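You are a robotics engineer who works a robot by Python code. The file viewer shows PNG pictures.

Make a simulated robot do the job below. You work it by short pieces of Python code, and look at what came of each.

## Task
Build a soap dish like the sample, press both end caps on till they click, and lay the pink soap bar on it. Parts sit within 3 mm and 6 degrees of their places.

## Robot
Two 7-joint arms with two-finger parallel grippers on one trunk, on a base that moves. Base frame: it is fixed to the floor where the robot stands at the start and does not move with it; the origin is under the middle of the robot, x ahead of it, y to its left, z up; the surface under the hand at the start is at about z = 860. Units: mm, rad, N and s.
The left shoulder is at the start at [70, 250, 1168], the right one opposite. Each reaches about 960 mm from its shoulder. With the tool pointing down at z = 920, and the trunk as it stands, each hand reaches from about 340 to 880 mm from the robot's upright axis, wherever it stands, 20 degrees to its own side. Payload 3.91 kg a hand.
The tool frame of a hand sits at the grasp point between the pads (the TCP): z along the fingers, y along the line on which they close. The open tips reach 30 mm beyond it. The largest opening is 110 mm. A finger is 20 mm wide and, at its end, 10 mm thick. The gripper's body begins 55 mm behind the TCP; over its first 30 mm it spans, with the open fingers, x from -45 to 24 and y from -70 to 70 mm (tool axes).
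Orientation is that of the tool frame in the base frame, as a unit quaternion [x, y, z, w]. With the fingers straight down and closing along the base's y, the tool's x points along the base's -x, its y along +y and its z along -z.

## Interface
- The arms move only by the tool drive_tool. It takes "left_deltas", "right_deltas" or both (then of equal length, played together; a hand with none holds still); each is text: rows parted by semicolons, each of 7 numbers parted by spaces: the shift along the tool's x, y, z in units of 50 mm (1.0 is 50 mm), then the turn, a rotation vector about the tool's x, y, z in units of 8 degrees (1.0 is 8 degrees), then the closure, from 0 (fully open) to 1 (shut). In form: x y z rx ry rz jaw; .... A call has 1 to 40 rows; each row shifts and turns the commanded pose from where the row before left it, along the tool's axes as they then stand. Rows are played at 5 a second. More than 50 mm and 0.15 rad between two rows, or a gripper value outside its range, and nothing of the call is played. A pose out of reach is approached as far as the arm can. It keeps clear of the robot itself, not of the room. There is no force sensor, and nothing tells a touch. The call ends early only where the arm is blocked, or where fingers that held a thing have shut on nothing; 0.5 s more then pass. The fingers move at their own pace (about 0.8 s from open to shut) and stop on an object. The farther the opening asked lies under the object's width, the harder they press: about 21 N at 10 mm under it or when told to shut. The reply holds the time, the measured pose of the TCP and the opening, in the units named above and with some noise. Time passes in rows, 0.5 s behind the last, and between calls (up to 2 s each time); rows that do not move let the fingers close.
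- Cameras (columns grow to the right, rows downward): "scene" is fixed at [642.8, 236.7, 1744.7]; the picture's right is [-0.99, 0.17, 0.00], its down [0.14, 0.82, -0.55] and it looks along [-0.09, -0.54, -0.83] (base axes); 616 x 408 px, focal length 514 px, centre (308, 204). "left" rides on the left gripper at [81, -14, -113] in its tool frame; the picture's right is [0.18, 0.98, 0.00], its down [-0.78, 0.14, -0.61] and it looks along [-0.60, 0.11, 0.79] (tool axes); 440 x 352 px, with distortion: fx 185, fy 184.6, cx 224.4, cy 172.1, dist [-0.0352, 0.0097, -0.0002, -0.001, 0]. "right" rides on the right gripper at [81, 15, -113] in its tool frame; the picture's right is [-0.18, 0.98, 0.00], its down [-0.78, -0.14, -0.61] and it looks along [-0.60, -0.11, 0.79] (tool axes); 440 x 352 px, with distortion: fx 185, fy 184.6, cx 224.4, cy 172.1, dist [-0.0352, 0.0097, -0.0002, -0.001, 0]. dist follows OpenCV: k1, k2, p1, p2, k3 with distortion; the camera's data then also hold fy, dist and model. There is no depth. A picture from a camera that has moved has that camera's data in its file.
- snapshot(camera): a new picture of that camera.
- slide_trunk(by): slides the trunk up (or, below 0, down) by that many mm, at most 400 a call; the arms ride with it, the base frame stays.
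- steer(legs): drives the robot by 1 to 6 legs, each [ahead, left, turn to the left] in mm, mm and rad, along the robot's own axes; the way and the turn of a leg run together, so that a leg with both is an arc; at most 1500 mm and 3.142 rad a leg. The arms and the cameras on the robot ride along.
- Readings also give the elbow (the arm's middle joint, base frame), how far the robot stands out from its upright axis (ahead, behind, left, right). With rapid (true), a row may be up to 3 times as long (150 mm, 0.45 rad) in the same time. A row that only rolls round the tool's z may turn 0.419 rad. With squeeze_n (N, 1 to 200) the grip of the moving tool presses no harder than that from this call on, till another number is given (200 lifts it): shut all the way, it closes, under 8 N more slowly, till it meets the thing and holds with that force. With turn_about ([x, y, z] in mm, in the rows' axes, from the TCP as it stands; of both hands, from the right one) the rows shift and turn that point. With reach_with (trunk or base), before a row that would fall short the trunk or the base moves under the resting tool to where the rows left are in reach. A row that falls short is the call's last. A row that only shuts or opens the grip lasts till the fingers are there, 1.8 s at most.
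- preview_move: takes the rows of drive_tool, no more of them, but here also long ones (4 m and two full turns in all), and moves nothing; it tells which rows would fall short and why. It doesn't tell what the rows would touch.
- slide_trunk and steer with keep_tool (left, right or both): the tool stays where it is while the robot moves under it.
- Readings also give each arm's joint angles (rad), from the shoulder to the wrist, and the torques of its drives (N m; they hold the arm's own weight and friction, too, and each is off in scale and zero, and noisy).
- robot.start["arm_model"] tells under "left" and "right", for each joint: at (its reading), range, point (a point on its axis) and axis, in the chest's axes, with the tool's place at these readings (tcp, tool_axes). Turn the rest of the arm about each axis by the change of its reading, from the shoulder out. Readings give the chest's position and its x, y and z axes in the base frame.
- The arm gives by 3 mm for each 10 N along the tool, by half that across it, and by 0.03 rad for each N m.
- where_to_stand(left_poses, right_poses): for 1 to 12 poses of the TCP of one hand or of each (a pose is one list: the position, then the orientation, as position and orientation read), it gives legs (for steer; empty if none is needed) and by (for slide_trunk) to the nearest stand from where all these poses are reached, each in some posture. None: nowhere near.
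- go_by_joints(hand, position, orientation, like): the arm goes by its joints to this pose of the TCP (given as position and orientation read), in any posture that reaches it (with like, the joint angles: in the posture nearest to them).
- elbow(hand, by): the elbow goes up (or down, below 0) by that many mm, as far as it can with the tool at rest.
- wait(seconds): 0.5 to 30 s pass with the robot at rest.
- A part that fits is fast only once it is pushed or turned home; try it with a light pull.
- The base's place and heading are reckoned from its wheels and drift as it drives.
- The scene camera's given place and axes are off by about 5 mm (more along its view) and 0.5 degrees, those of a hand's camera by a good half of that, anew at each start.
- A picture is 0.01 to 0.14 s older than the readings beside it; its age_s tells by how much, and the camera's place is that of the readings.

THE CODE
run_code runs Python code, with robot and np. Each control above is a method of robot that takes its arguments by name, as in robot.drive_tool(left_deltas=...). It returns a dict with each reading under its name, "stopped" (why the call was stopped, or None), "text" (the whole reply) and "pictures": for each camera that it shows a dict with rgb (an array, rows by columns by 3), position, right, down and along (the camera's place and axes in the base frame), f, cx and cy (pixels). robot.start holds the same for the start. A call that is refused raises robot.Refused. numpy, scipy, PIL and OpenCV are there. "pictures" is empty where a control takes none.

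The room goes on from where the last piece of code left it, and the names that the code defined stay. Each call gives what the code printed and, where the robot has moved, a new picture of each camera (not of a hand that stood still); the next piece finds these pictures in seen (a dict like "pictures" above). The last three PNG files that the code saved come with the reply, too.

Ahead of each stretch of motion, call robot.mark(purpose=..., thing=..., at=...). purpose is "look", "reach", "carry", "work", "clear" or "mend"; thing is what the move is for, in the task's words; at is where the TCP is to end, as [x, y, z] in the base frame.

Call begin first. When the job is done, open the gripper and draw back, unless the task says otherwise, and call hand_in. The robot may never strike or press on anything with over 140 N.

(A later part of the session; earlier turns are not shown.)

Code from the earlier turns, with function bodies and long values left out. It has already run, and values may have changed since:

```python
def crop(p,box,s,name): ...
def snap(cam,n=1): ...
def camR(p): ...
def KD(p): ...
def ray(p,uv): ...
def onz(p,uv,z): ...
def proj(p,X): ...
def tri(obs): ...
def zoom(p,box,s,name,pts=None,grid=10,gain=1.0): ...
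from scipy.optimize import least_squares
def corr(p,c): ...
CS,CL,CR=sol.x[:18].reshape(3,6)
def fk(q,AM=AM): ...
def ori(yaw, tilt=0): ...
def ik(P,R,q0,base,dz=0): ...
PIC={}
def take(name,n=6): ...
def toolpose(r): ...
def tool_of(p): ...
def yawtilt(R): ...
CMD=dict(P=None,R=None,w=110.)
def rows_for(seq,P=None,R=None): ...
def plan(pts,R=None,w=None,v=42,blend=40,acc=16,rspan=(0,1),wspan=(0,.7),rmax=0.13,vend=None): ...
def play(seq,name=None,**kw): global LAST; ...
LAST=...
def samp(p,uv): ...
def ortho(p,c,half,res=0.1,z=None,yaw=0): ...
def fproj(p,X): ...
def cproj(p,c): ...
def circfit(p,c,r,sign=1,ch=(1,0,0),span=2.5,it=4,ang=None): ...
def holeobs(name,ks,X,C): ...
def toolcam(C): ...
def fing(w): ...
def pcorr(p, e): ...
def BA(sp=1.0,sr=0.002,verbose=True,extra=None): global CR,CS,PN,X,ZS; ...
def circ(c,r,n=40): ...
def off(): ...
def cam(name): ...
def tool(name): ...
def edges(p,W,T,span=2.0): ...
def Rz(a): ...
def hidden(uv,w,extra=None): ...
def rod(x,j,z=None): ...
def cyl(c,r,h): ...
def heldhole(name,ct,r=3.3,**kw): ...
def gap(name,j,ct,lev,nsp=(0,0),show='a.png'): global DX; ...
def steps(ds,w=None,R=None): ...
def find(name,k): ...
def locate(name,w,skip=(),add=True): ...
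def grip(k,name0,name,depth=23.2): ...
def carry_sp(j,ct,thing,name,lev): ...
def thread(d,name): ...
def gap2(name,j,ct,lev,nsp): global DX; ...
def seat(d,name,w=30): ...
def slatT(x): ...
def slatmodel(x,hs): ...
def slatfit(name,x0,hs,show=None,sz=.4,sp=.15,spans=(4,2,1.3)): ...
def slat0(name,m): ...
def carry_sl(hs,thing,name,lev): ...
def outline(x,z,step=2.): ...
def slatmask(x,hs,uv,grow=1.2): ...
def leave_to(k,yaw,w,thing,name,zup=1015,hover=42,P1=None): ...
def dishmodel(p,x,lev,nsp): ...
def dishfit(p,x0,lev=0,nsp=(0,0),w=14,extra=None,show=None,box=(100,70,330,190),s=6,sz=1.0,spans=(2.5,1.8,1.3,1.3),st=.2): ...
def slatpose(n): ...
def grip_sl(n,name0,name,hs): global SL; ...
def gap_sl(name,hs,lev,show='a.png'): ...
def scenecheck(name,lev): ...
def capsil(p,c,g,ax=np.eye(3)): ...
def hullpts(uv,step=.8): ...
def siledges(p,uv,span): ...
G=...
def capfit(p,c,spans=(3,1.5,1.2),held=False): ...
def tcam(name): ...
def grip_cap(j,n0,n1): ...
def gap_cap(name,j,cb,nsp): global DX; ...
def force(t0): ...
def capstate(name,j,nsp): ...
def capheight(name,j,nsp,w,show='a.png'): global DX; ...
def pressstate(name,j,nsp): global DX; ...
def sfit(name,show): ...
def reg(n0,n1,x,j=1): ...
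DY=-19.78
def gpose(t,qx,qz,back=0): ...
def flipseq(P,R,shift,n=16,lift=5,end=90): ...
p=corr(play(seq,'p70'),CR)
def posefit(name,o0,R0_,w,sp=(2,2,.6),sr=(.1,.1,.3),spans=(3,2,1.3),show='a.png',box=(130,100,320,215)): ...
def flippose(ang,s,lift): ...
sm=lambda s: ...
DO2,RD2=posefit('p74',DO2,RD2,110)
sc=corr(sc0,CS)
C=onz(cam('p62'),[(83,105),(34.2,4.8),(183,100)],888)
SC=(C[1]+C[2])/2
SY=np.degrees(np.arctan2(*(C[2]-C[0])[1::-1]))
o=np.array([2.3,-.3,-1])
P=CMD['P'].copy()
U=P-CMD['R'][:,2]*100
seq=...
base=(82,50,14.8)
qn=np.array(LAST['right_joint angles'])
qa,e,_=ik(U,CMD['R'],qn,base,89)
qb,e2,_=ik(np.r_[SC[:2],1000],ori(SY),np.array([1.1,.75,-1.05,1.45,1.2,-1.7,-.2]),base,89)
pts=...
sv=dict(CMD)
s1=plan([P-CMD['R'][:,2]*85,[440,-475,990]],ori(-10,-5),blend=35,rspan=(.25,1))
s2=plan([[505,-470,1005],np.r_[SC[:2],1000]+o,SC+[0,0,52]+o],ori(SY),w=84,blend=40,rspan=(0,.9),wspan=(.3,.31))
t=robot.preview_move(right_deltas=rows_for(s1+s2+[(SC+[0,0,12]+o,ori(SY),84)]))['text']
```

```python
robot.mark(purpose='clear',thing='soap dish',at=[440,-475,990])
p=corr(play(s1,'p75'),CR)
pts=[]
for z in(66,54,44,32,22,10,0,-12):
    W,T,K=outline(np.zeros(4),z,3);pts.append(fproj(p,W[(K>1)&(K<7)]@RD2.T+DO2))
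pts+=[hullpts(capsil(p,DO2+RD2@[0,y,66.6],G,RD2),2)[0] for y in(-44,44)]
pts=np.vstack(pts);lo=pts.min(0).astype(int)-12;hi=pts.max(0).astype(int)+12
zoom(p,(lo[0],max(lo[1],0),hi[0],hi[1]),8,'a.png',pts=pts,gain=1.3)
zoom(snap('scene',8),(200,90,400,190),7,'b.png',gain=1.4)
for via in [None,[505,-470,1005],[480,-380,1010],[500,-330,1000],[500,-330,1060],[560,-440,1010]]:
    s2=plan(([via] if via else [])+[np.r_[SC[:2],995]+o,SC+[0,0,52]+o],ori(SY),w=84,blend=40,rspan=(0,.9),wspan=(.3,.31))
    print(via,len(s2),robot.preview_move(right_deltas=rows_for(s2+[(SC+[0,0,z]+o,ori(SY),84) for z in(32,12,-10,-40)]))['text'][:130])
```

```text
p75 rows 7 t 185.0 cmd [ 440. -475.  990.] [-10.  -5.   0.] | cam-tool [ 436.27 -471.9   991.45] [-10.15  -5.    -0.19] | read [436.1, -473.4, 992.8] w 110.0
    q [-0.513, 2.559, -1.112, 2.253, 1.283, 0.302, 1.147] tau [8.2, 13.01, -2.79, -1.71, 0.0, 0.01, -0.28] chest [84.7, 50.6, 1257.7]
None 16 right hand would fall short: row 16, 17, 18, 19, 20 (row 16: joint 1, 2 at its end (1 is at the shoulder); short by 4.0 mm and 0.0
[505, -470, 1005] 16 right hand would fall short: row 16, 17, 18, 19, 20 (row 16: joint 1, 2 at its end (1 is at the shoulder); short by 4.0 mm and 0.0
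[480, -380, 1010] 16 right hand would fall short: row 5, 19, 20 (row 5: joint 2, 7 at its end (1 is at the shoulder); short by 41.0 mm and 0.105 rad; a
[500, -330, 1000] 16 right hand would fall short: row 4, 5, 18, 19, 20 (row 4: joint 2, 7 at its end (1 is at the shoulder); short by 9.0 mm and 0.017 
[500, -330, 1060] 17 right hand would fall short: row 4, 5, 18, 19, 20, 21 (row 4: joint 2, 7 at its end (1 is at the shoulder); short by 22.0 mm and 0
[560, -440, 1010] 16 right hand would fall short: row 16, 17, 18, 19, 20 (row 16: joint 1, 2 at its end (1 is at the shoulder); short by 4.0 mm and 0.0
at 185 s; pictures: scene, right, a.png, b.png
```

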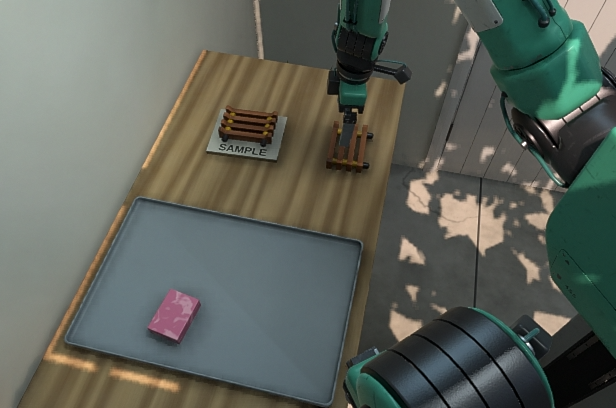

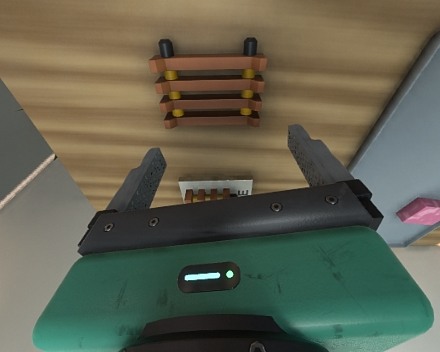

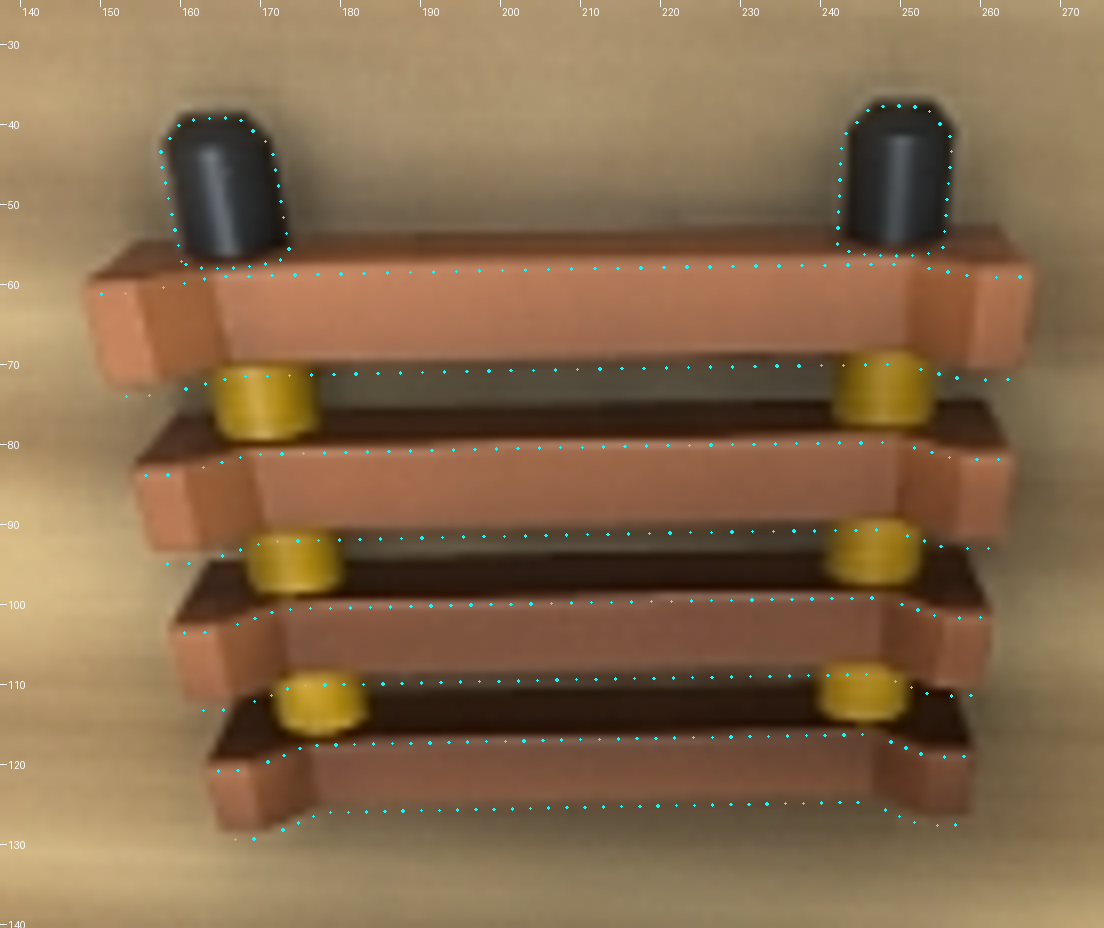

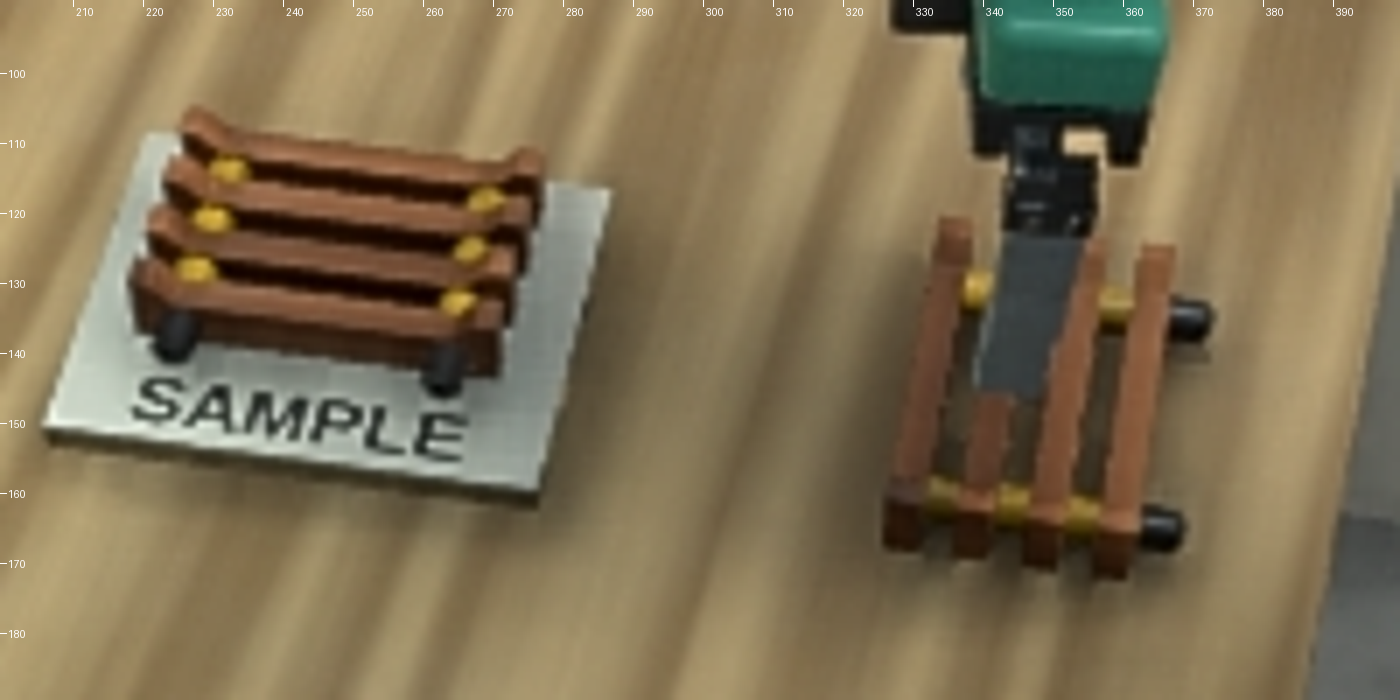

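```python
s2=plan([np.r_[SC[:2],1040]+o],ori(SY),w=84,rspan=(0,1),wspan=(.3,.31))
t=robot.preview_move(right_deltas=rows_for(s2+[(np.r_[SC[:2],z]+o,ori(SY),84) for z in(1010,985)]))['text'];print(t);assert t.startswith('every')
robot.mark(purpose='reach',thing='pink soap bar',at=[float(SC[0]),float(SC[1]),899])
play(s2,'p76')
LAST=robot.slide_trunk(by=-100);CMD['P']=CMD['P']-[0,0,100];print(LAST['text'])
p=corr(take('p77'),CR);print(tool_of(PIC['p77'])[0],CMD['P'])
def rect(c,yaw,a=40,b=29.6,st=3):
    W=[[x,s*b,0] for s in(-1,1) for x in np.arange(-a+2,a-1,st)]+[[s*a,y,0] for s in(-1,1) for y in np.arange(-b+2,b-1,st)]
    T=[[1,0,0]]*(2*len(np.arange(-a+2,a-1,st)))+[[0,1,0]]*(2*len(np.arange(-b+2,b-1,st)))
    return np.array(W)@Rz(yaw).T+c,np.array(T,float)@Rz(yaw).T
zoom(p,(140,60,310,205),6,'a.png',pts=fproj(p,np.r_[rect(SC,SY)[0],rect(SC-[0,0,23.7],SY)[0]]))
```

```text
every row is in reach
p76 rows 15 t 188.7 cmd [ 816.74 -144.15 1039.  ] [58.83  0.    0.  ] | cam-tool [ 814.97 -141.18 1040.85] [58.56  0.11  0.36] | read [814.6, -142.2, 1041.8] w 83.8
    q [-0.955, 2.557, 0.405, 1.47, -0.846, 0.962, 2.714] tau [21.69, 4.78, 3.92, -5.46, 0.01, 0.0, -0.31] chest [86.0, 51.6, 1257.1]
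time_s: 190.4
left_position: [561.9, 190.6, 1201.8]
left_orientation: [-0.13, 0.992, 0.001, -0.001]
left_gripper_width: 110.0
left_joint angles: [1.864, 0.321, -1.304, 1.693, -1.239, 1.881, -1.681]
left_joint torques: [33.08, 0.97, 4.56, -1.99, 0.22, -0.26, -0.01]
left_elbow: [409.1, 509.7, 1275.0]
right_position: [814.2, -142.7, 942.0]
right_orientation: [-0.49, 0.872, 0.002, -0.002]
right_gripper_width: 83.8
right_joint angles: [-0.96, 2.555, 0.407, 1.468, -0.85, 0.96, 2.716]
right_joint torques: [22.71, 5.86, 4.58, -5.38, -0.07, 0.03, -0.38]
right_elbow: [544.7, -307.4, 1336.7]
trunk travel left (down, up): [-593.0, 347.0]
robot x, y, heading: [83.8, 49.2, 0.258]
stands out: [716.0, 290.0, 428.0, 548.0]
chest position: [84.8, 52.1, 1158.6]
chest axes: [[0.9662, 0.2579, -0.0039], [-0.2579, 0.9662, 0.001], [0.004, 0.0001, 1.0]]
[ 813.65 -141.88  942.43] [ 816.74 -144.15  939.  ]
at 190 s; pictures: scene, right, left, a.png
```

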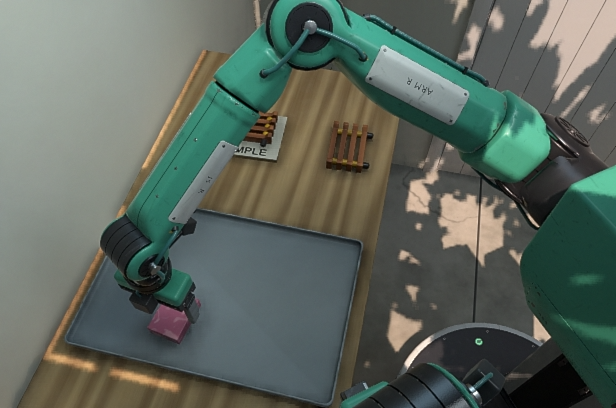

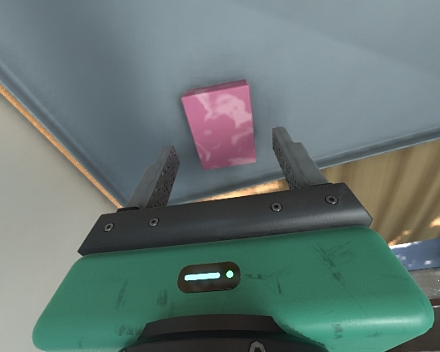

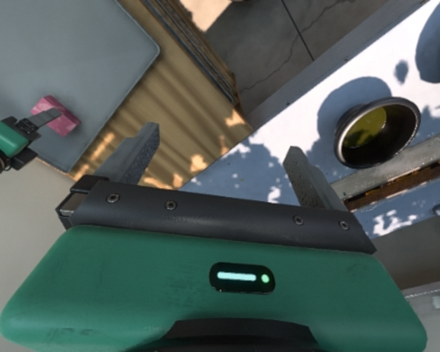

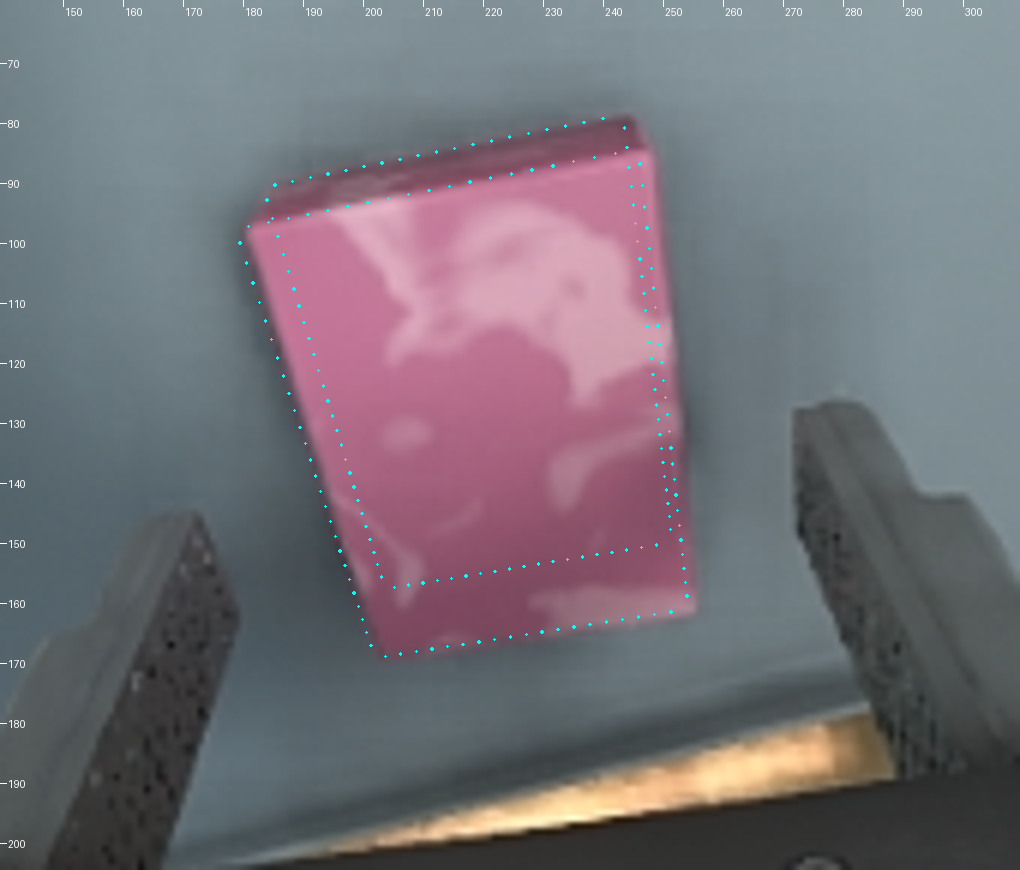

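```python
def soapfit(name,c,yaw,w):
    p=corr(PIC[name],CR);x=np.r_[c[:2],yaw]
    for span in(3,1.5):
        W,T=rect(np.r_[x[:2],c[2]],x[2],b=30);E,n,pk=edges(p,W,T,span);ok=(pk>6)&~hidden(E,w)
        x=least_squares(lambda x:((fproj(p,rect(np.r_[x[:2],c[2]],x[2],b=30)[0])-E)*n).sum(1)[ok],x,loss='soft_l1',f_scale=.3).x
    print('soap',x);return np.r_[x[:2],c[2]],x[2]
SC2,SY2=soapfit('p77',SC,SY,84)
P,R=tool_of(PIC['p77']);o=CMD['P']-P;o[2]=-1.8
DC=np.array([421.3,-481.0,877.3])
sv=dict(CMD);s1=plan([np.r_[SC2[:2],899.3]+o],ori(SY2),acc=10)
CMD['P'],CMD['R']=s1[-1][0],s1[-1][1]
def carryplan(): return plan([CMD['P']+[0,0,75],DC+[3.3,-1.5,95],DC+[3.3,-1.5,52]],ori(DY+90),blend=35,acc=11,v=36,rspan=(.1,.85))
s2=carryplan();CMD.update(sv)
t=robot.preview_move(right_deltas=rows_for(s1+s2+[(DC+[3.3,-1.5,z],ori(DY+90),84) for z in(33,70,110,150)]))['text'];print(t);assert t.startswith('every')
play(s1+[(s1[-1][0],s1[-1][1],40)],'p78')
SC3,SY3=soapfit('p78',SC2,SY2,60);P,R=tool_of(PIC['p78']);SREL=R.T@(SC3-P);print(SREL)
```

```text
soap [ 813.24 -142.87   58.52]
every row is in reach
p78 rows 5 t 192.9 cmd [ 816.33 -145.14  897.5 ] [58.52  0.    0.  ] | cam-tool [ 813.81 -143.28  899.14] [58.49 -0.03 -0.  ] | read [812.4, -144.7, 900.7] w 59.6
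    q [-1.03, 2.555, 0.403, 1.466, -0.881, 0.887, 2.735] tau [24.84, 4.27, 5.38, -4.56, -0.12, 0.13, -0.28] chest [86.7, 52.1, 1157.3]
soap [ 813.52 -143.56   58.22]
[ 0.39  0.09 11.14]
at 193 s; pictures: scene, right
```

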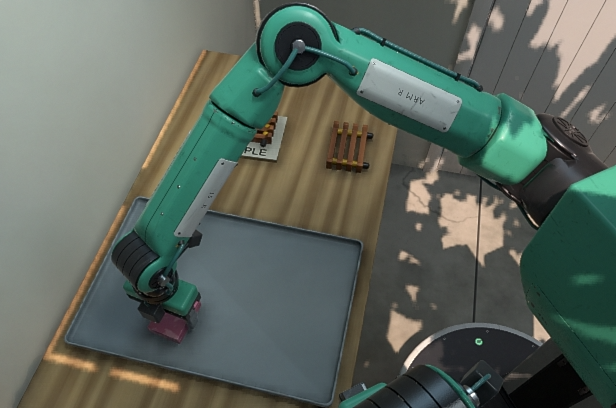

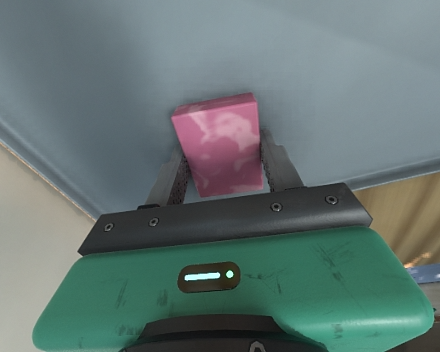

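```python
robot.mark(purpose='carry',thing='pink soap bar',at=[421.3,-481,912.3])
p=corr(play(carryplan(),'p79'),CR)
P,R=tool_of(PIC['p79']);c,y=soapfit('p79',P+R@SREL,DY+90,60)
def dishpts(o):
    W=[];T=[]
    for z in(66,54,44,32,22,10,0,-12):
        w,t,K=outline(np.zeros(4),z,1.5);k=(K>3)&(K<7)&(w[:,1]<-46);W.append(w[k]);T.append(t[k])
    for z0 in(54,32,10,-12):
        for x,y in((17,-60),(-9,-60),(17,-53)):
            W.append([[x,y,z0+d] for d in range(2,11,2)]);T.append([[0,0,1.]]*5)
    return np.vstack(W)@RD2.T+o,np.vstack(T)@RD2.T
x=DO2[:2].copy()
for span in(3,2,1.3):
    W,T=dishpts(np.r_[x,868.3]);E,n,pk=edges(p,W,T,span);ok=pk>6
    x=least_squares(lambda x:((fproj(p,dishpts(np.r_[x,868.3])[0])-E)*n).sum(1)[ok],x,loss='soft_l1',f_scale=.3).x
dc=np.r_[x,868.3]+RD2@[9,0,27];print('dish centre',dc,'minus soap bottom',dc-(c-[0,0,23.7]))
zoom(p,(150,45,290,205),6,'a.png',pts=np.r_[fproj(p,dishpts(np.r_[x,868.3])[0]),fproj(p,rect(c,y,b=30)[0])],gain=1.2)
```

```text
p79 rows 21 t 197.4 cmd [ 424.6 -482.5  929.3] [70.22  0.    0.  ] | cam-tool [ 420.35 -479.39  934.03] [69.77  0.15  0.25] | read [418.9, -481.2, 937.6] w 59.6
    q [0.536, 2.36, -1.3, 2.243, -1.276, 0.754, 2.044] tau [-3.12, 14.82, 5.15, -1.66, -0.07, 0.01, -0.26] chest [84.5, 50.7, 1157.3]
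soap [ 419.9  -479.7    69.53]
dish centre [ 421.96 -480.05  877.29] minus soap bottom [  2.06  -0.34 -21.89]
at 197 s; pictures: scene, right, a.png
```

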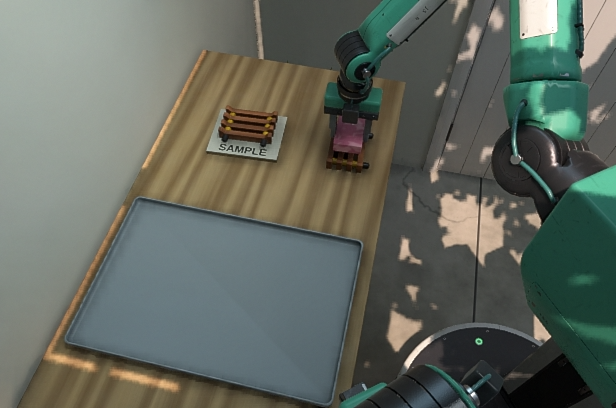

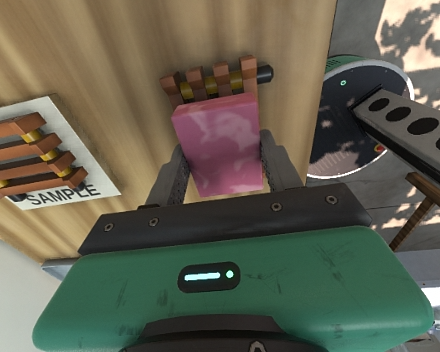

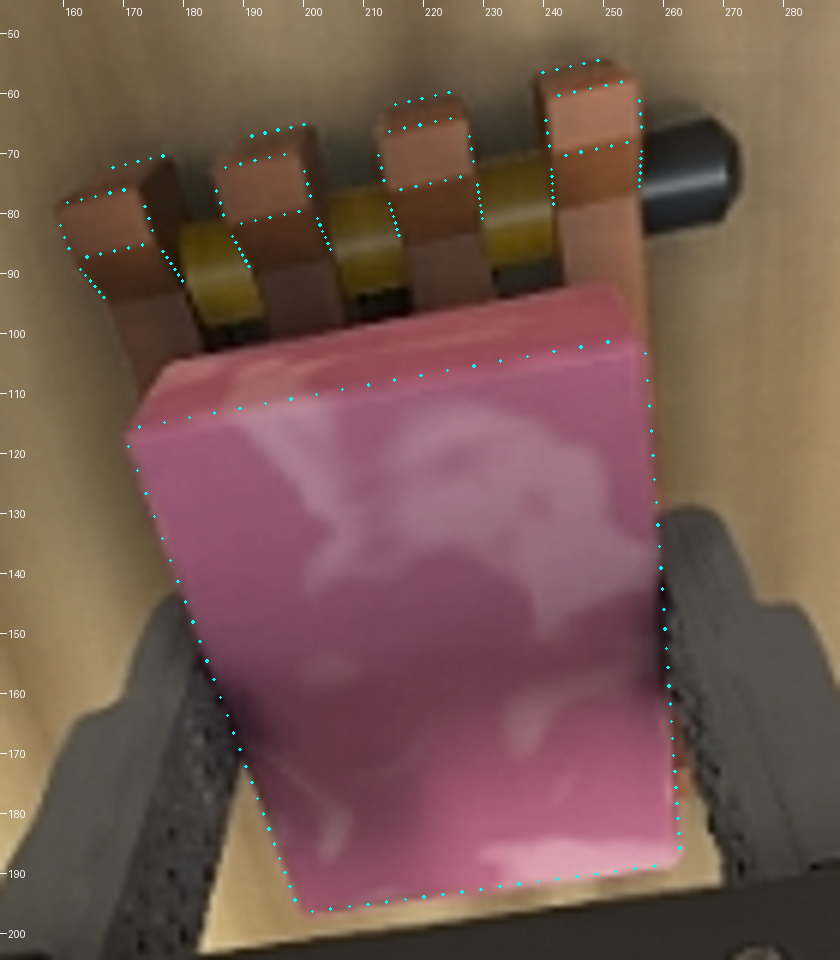

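```python
seq=steps([[1,-.2,-6],[.5,-.1,-8],[0,0,-4.5],[0,0,-2.3],[0,0,0]],R=ori(DY+90.5));seq.append((seq[-1][0],seq[-1][1],88))
p=corr(play(seq,'p80'),CR)
c,y=soapfit('p80',dc+[0,0,23.7],DY+90,88)
for span in(3,2,1.3):
    W,T=dishpts(np.r_[x,868.3]);E,n,pk=edges(p,W,T,span);ok=pk>6
    x=least_squares(lambda x:((fproj(p,dishpts(np.r_[x,868.3])[0])-E)*n).sum(1)[ok],x,loss='soft_l1',f_scale=.3).x
dc=np.r_[x,868.3]+RD2@[9,0,27];print('dish centre minus soap',dc-(c-[0,0,23.7]))
zoom(p,(140,45,300,205),6,'a.png',pts=np.r_[fproj(p,dishpts(np.r_[x,868.3])[0]),fproj(p,rect(c,y,b=30)[0])],gain=1.2)
```

```text
p80 rows 6 t 199.1 cmd [ 426.1 -482.8  908.5] [70.72  0.    0.  ] | cam-tool [ 422.05 -479.68  912.69] [70.53 -0.07  0.03] | read [421.3, -481.3, 913.1] w 88.6
    q [0.511, 2.314, -1.328, 2.232, -1.332, 0.702, 2.072] tau [-1.04, 14.77, 3.83, -1.61, -0.16, 0.13, -0.29] chest [84.6, 50.7, 1157.3]
soap [ 422.2  -479.79   70.1 ]
dish centre minus soap [-0.28 -0.07  0.  ]
at 199 s; pictures: scene, right, a.png
```

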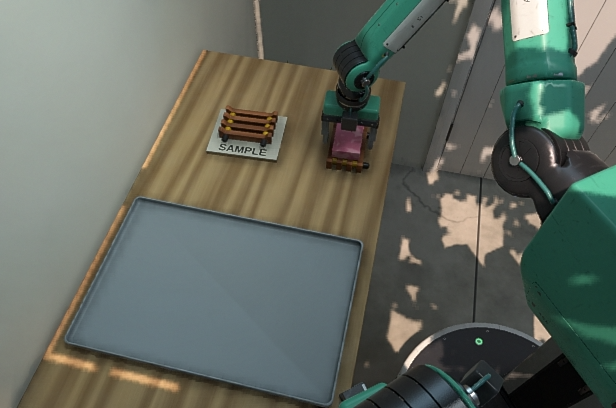

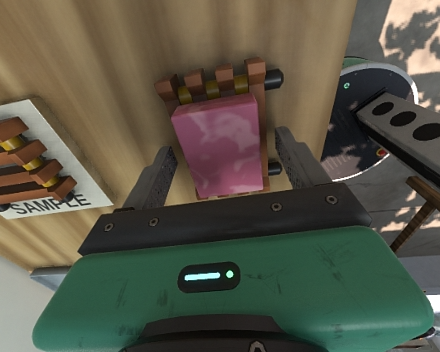

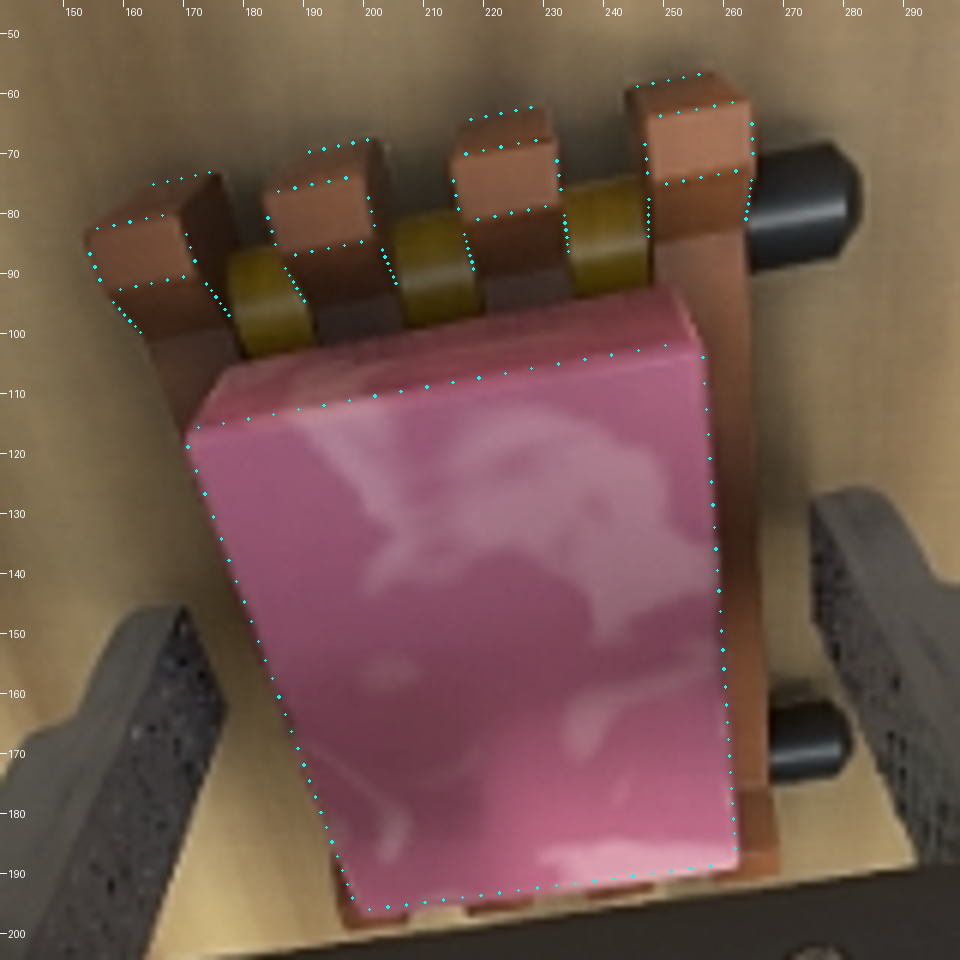

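```python
seq=plan([CMD['P']+[0,0,135]],w=110,wspan=(.1,.11))
t=robot.preview_move(right_deltas=rows_for(seq))['text'];print(t)
if not t.startswith('every'): seq=plan([CMD['P']+[0,0,110]],w=110,wspan=(.1,.11))
robot.mark(purpose='clear',thing='pink soap bar',at=list(map(float,seq[-1][0]-[4,-3,-3])))
p=play(seq,'p81')
zoom(p,(160,30,280,150),8,'a.png',gain=1.3)
zoom(snap('scene',8),(200,90,400,190),7,'b.png',gain=1.4)
```

```text
every row is in reach
p81 rows 6 t 201.4 cmd [ 426.1 -482.8 1043.5] [70.72  0.    0.  ] | cam-tool [ 423.56 -480.01 1046.01] [70.6  -0.08  0.03] | read [423.8, -480.5, 1046.8] w 110.1
    q [0.754, 2.494, -1.115, 2.217, -1.101, 1.131, 1.937] tau [-5.16, 11.41, 6.24, -3.17, -0.1, -0.01, -0.34] chest [84.4, 50.7, 1157.0]
at 201 s; pictures: scene, right, a.png, b.png
```

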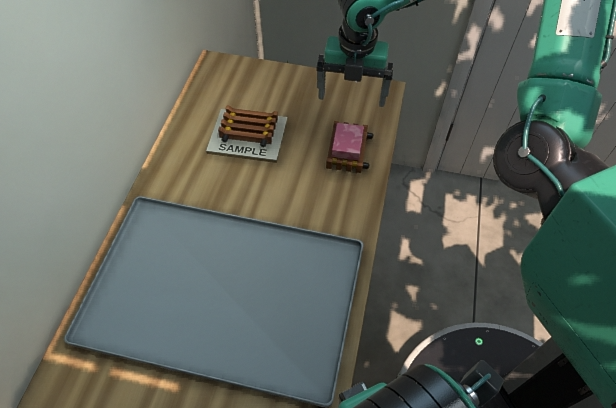

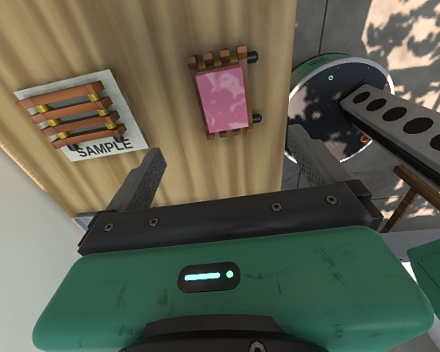

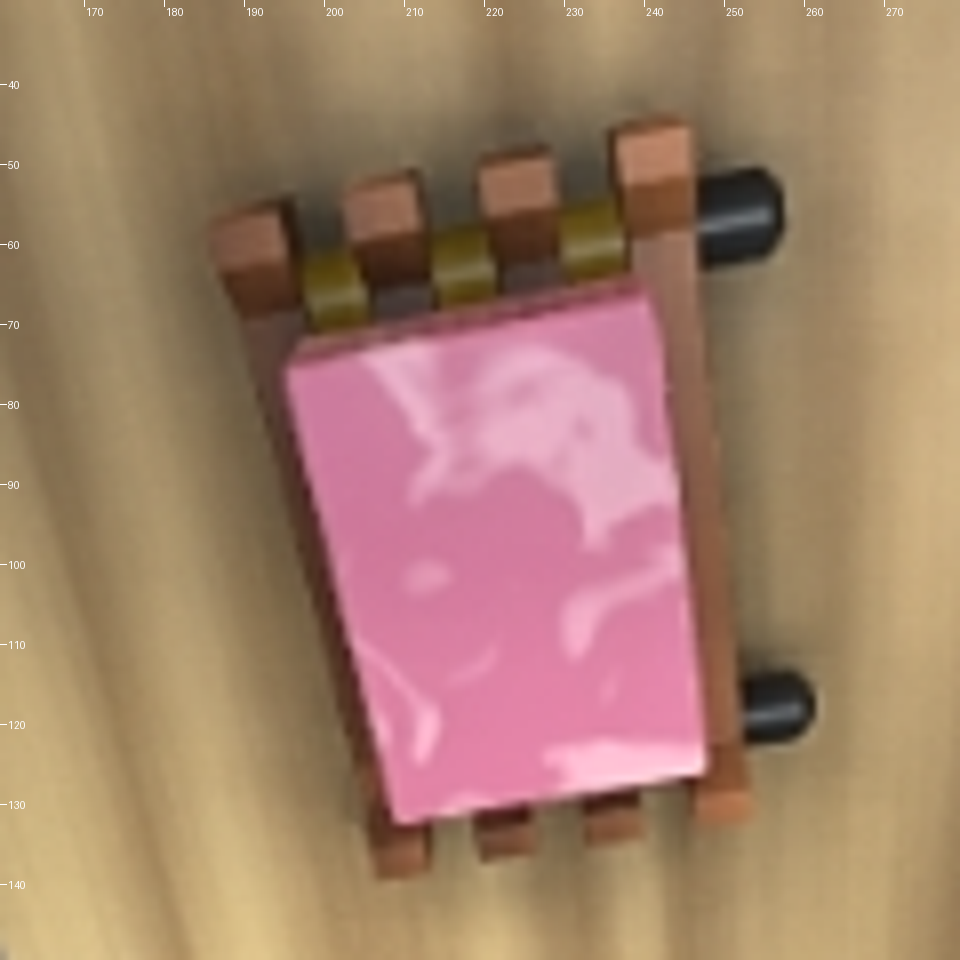

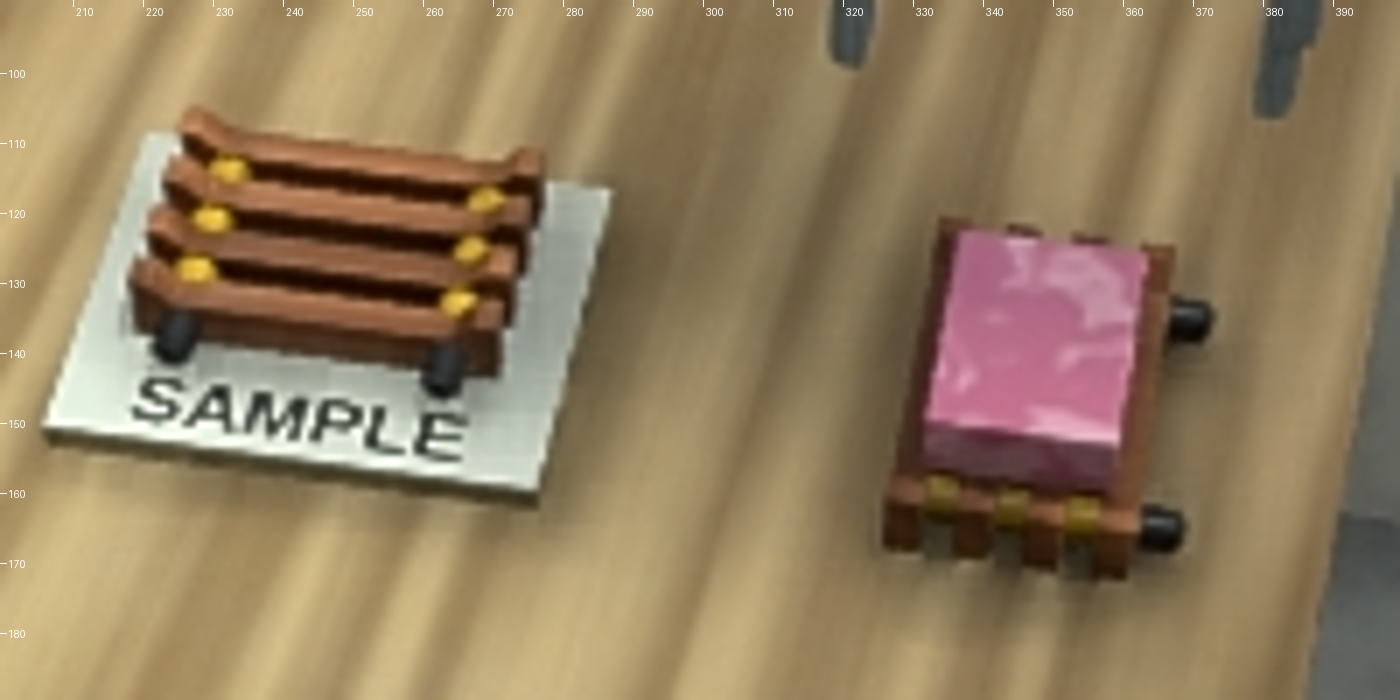

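Request:
hand_in()

```text
Handed in.
```

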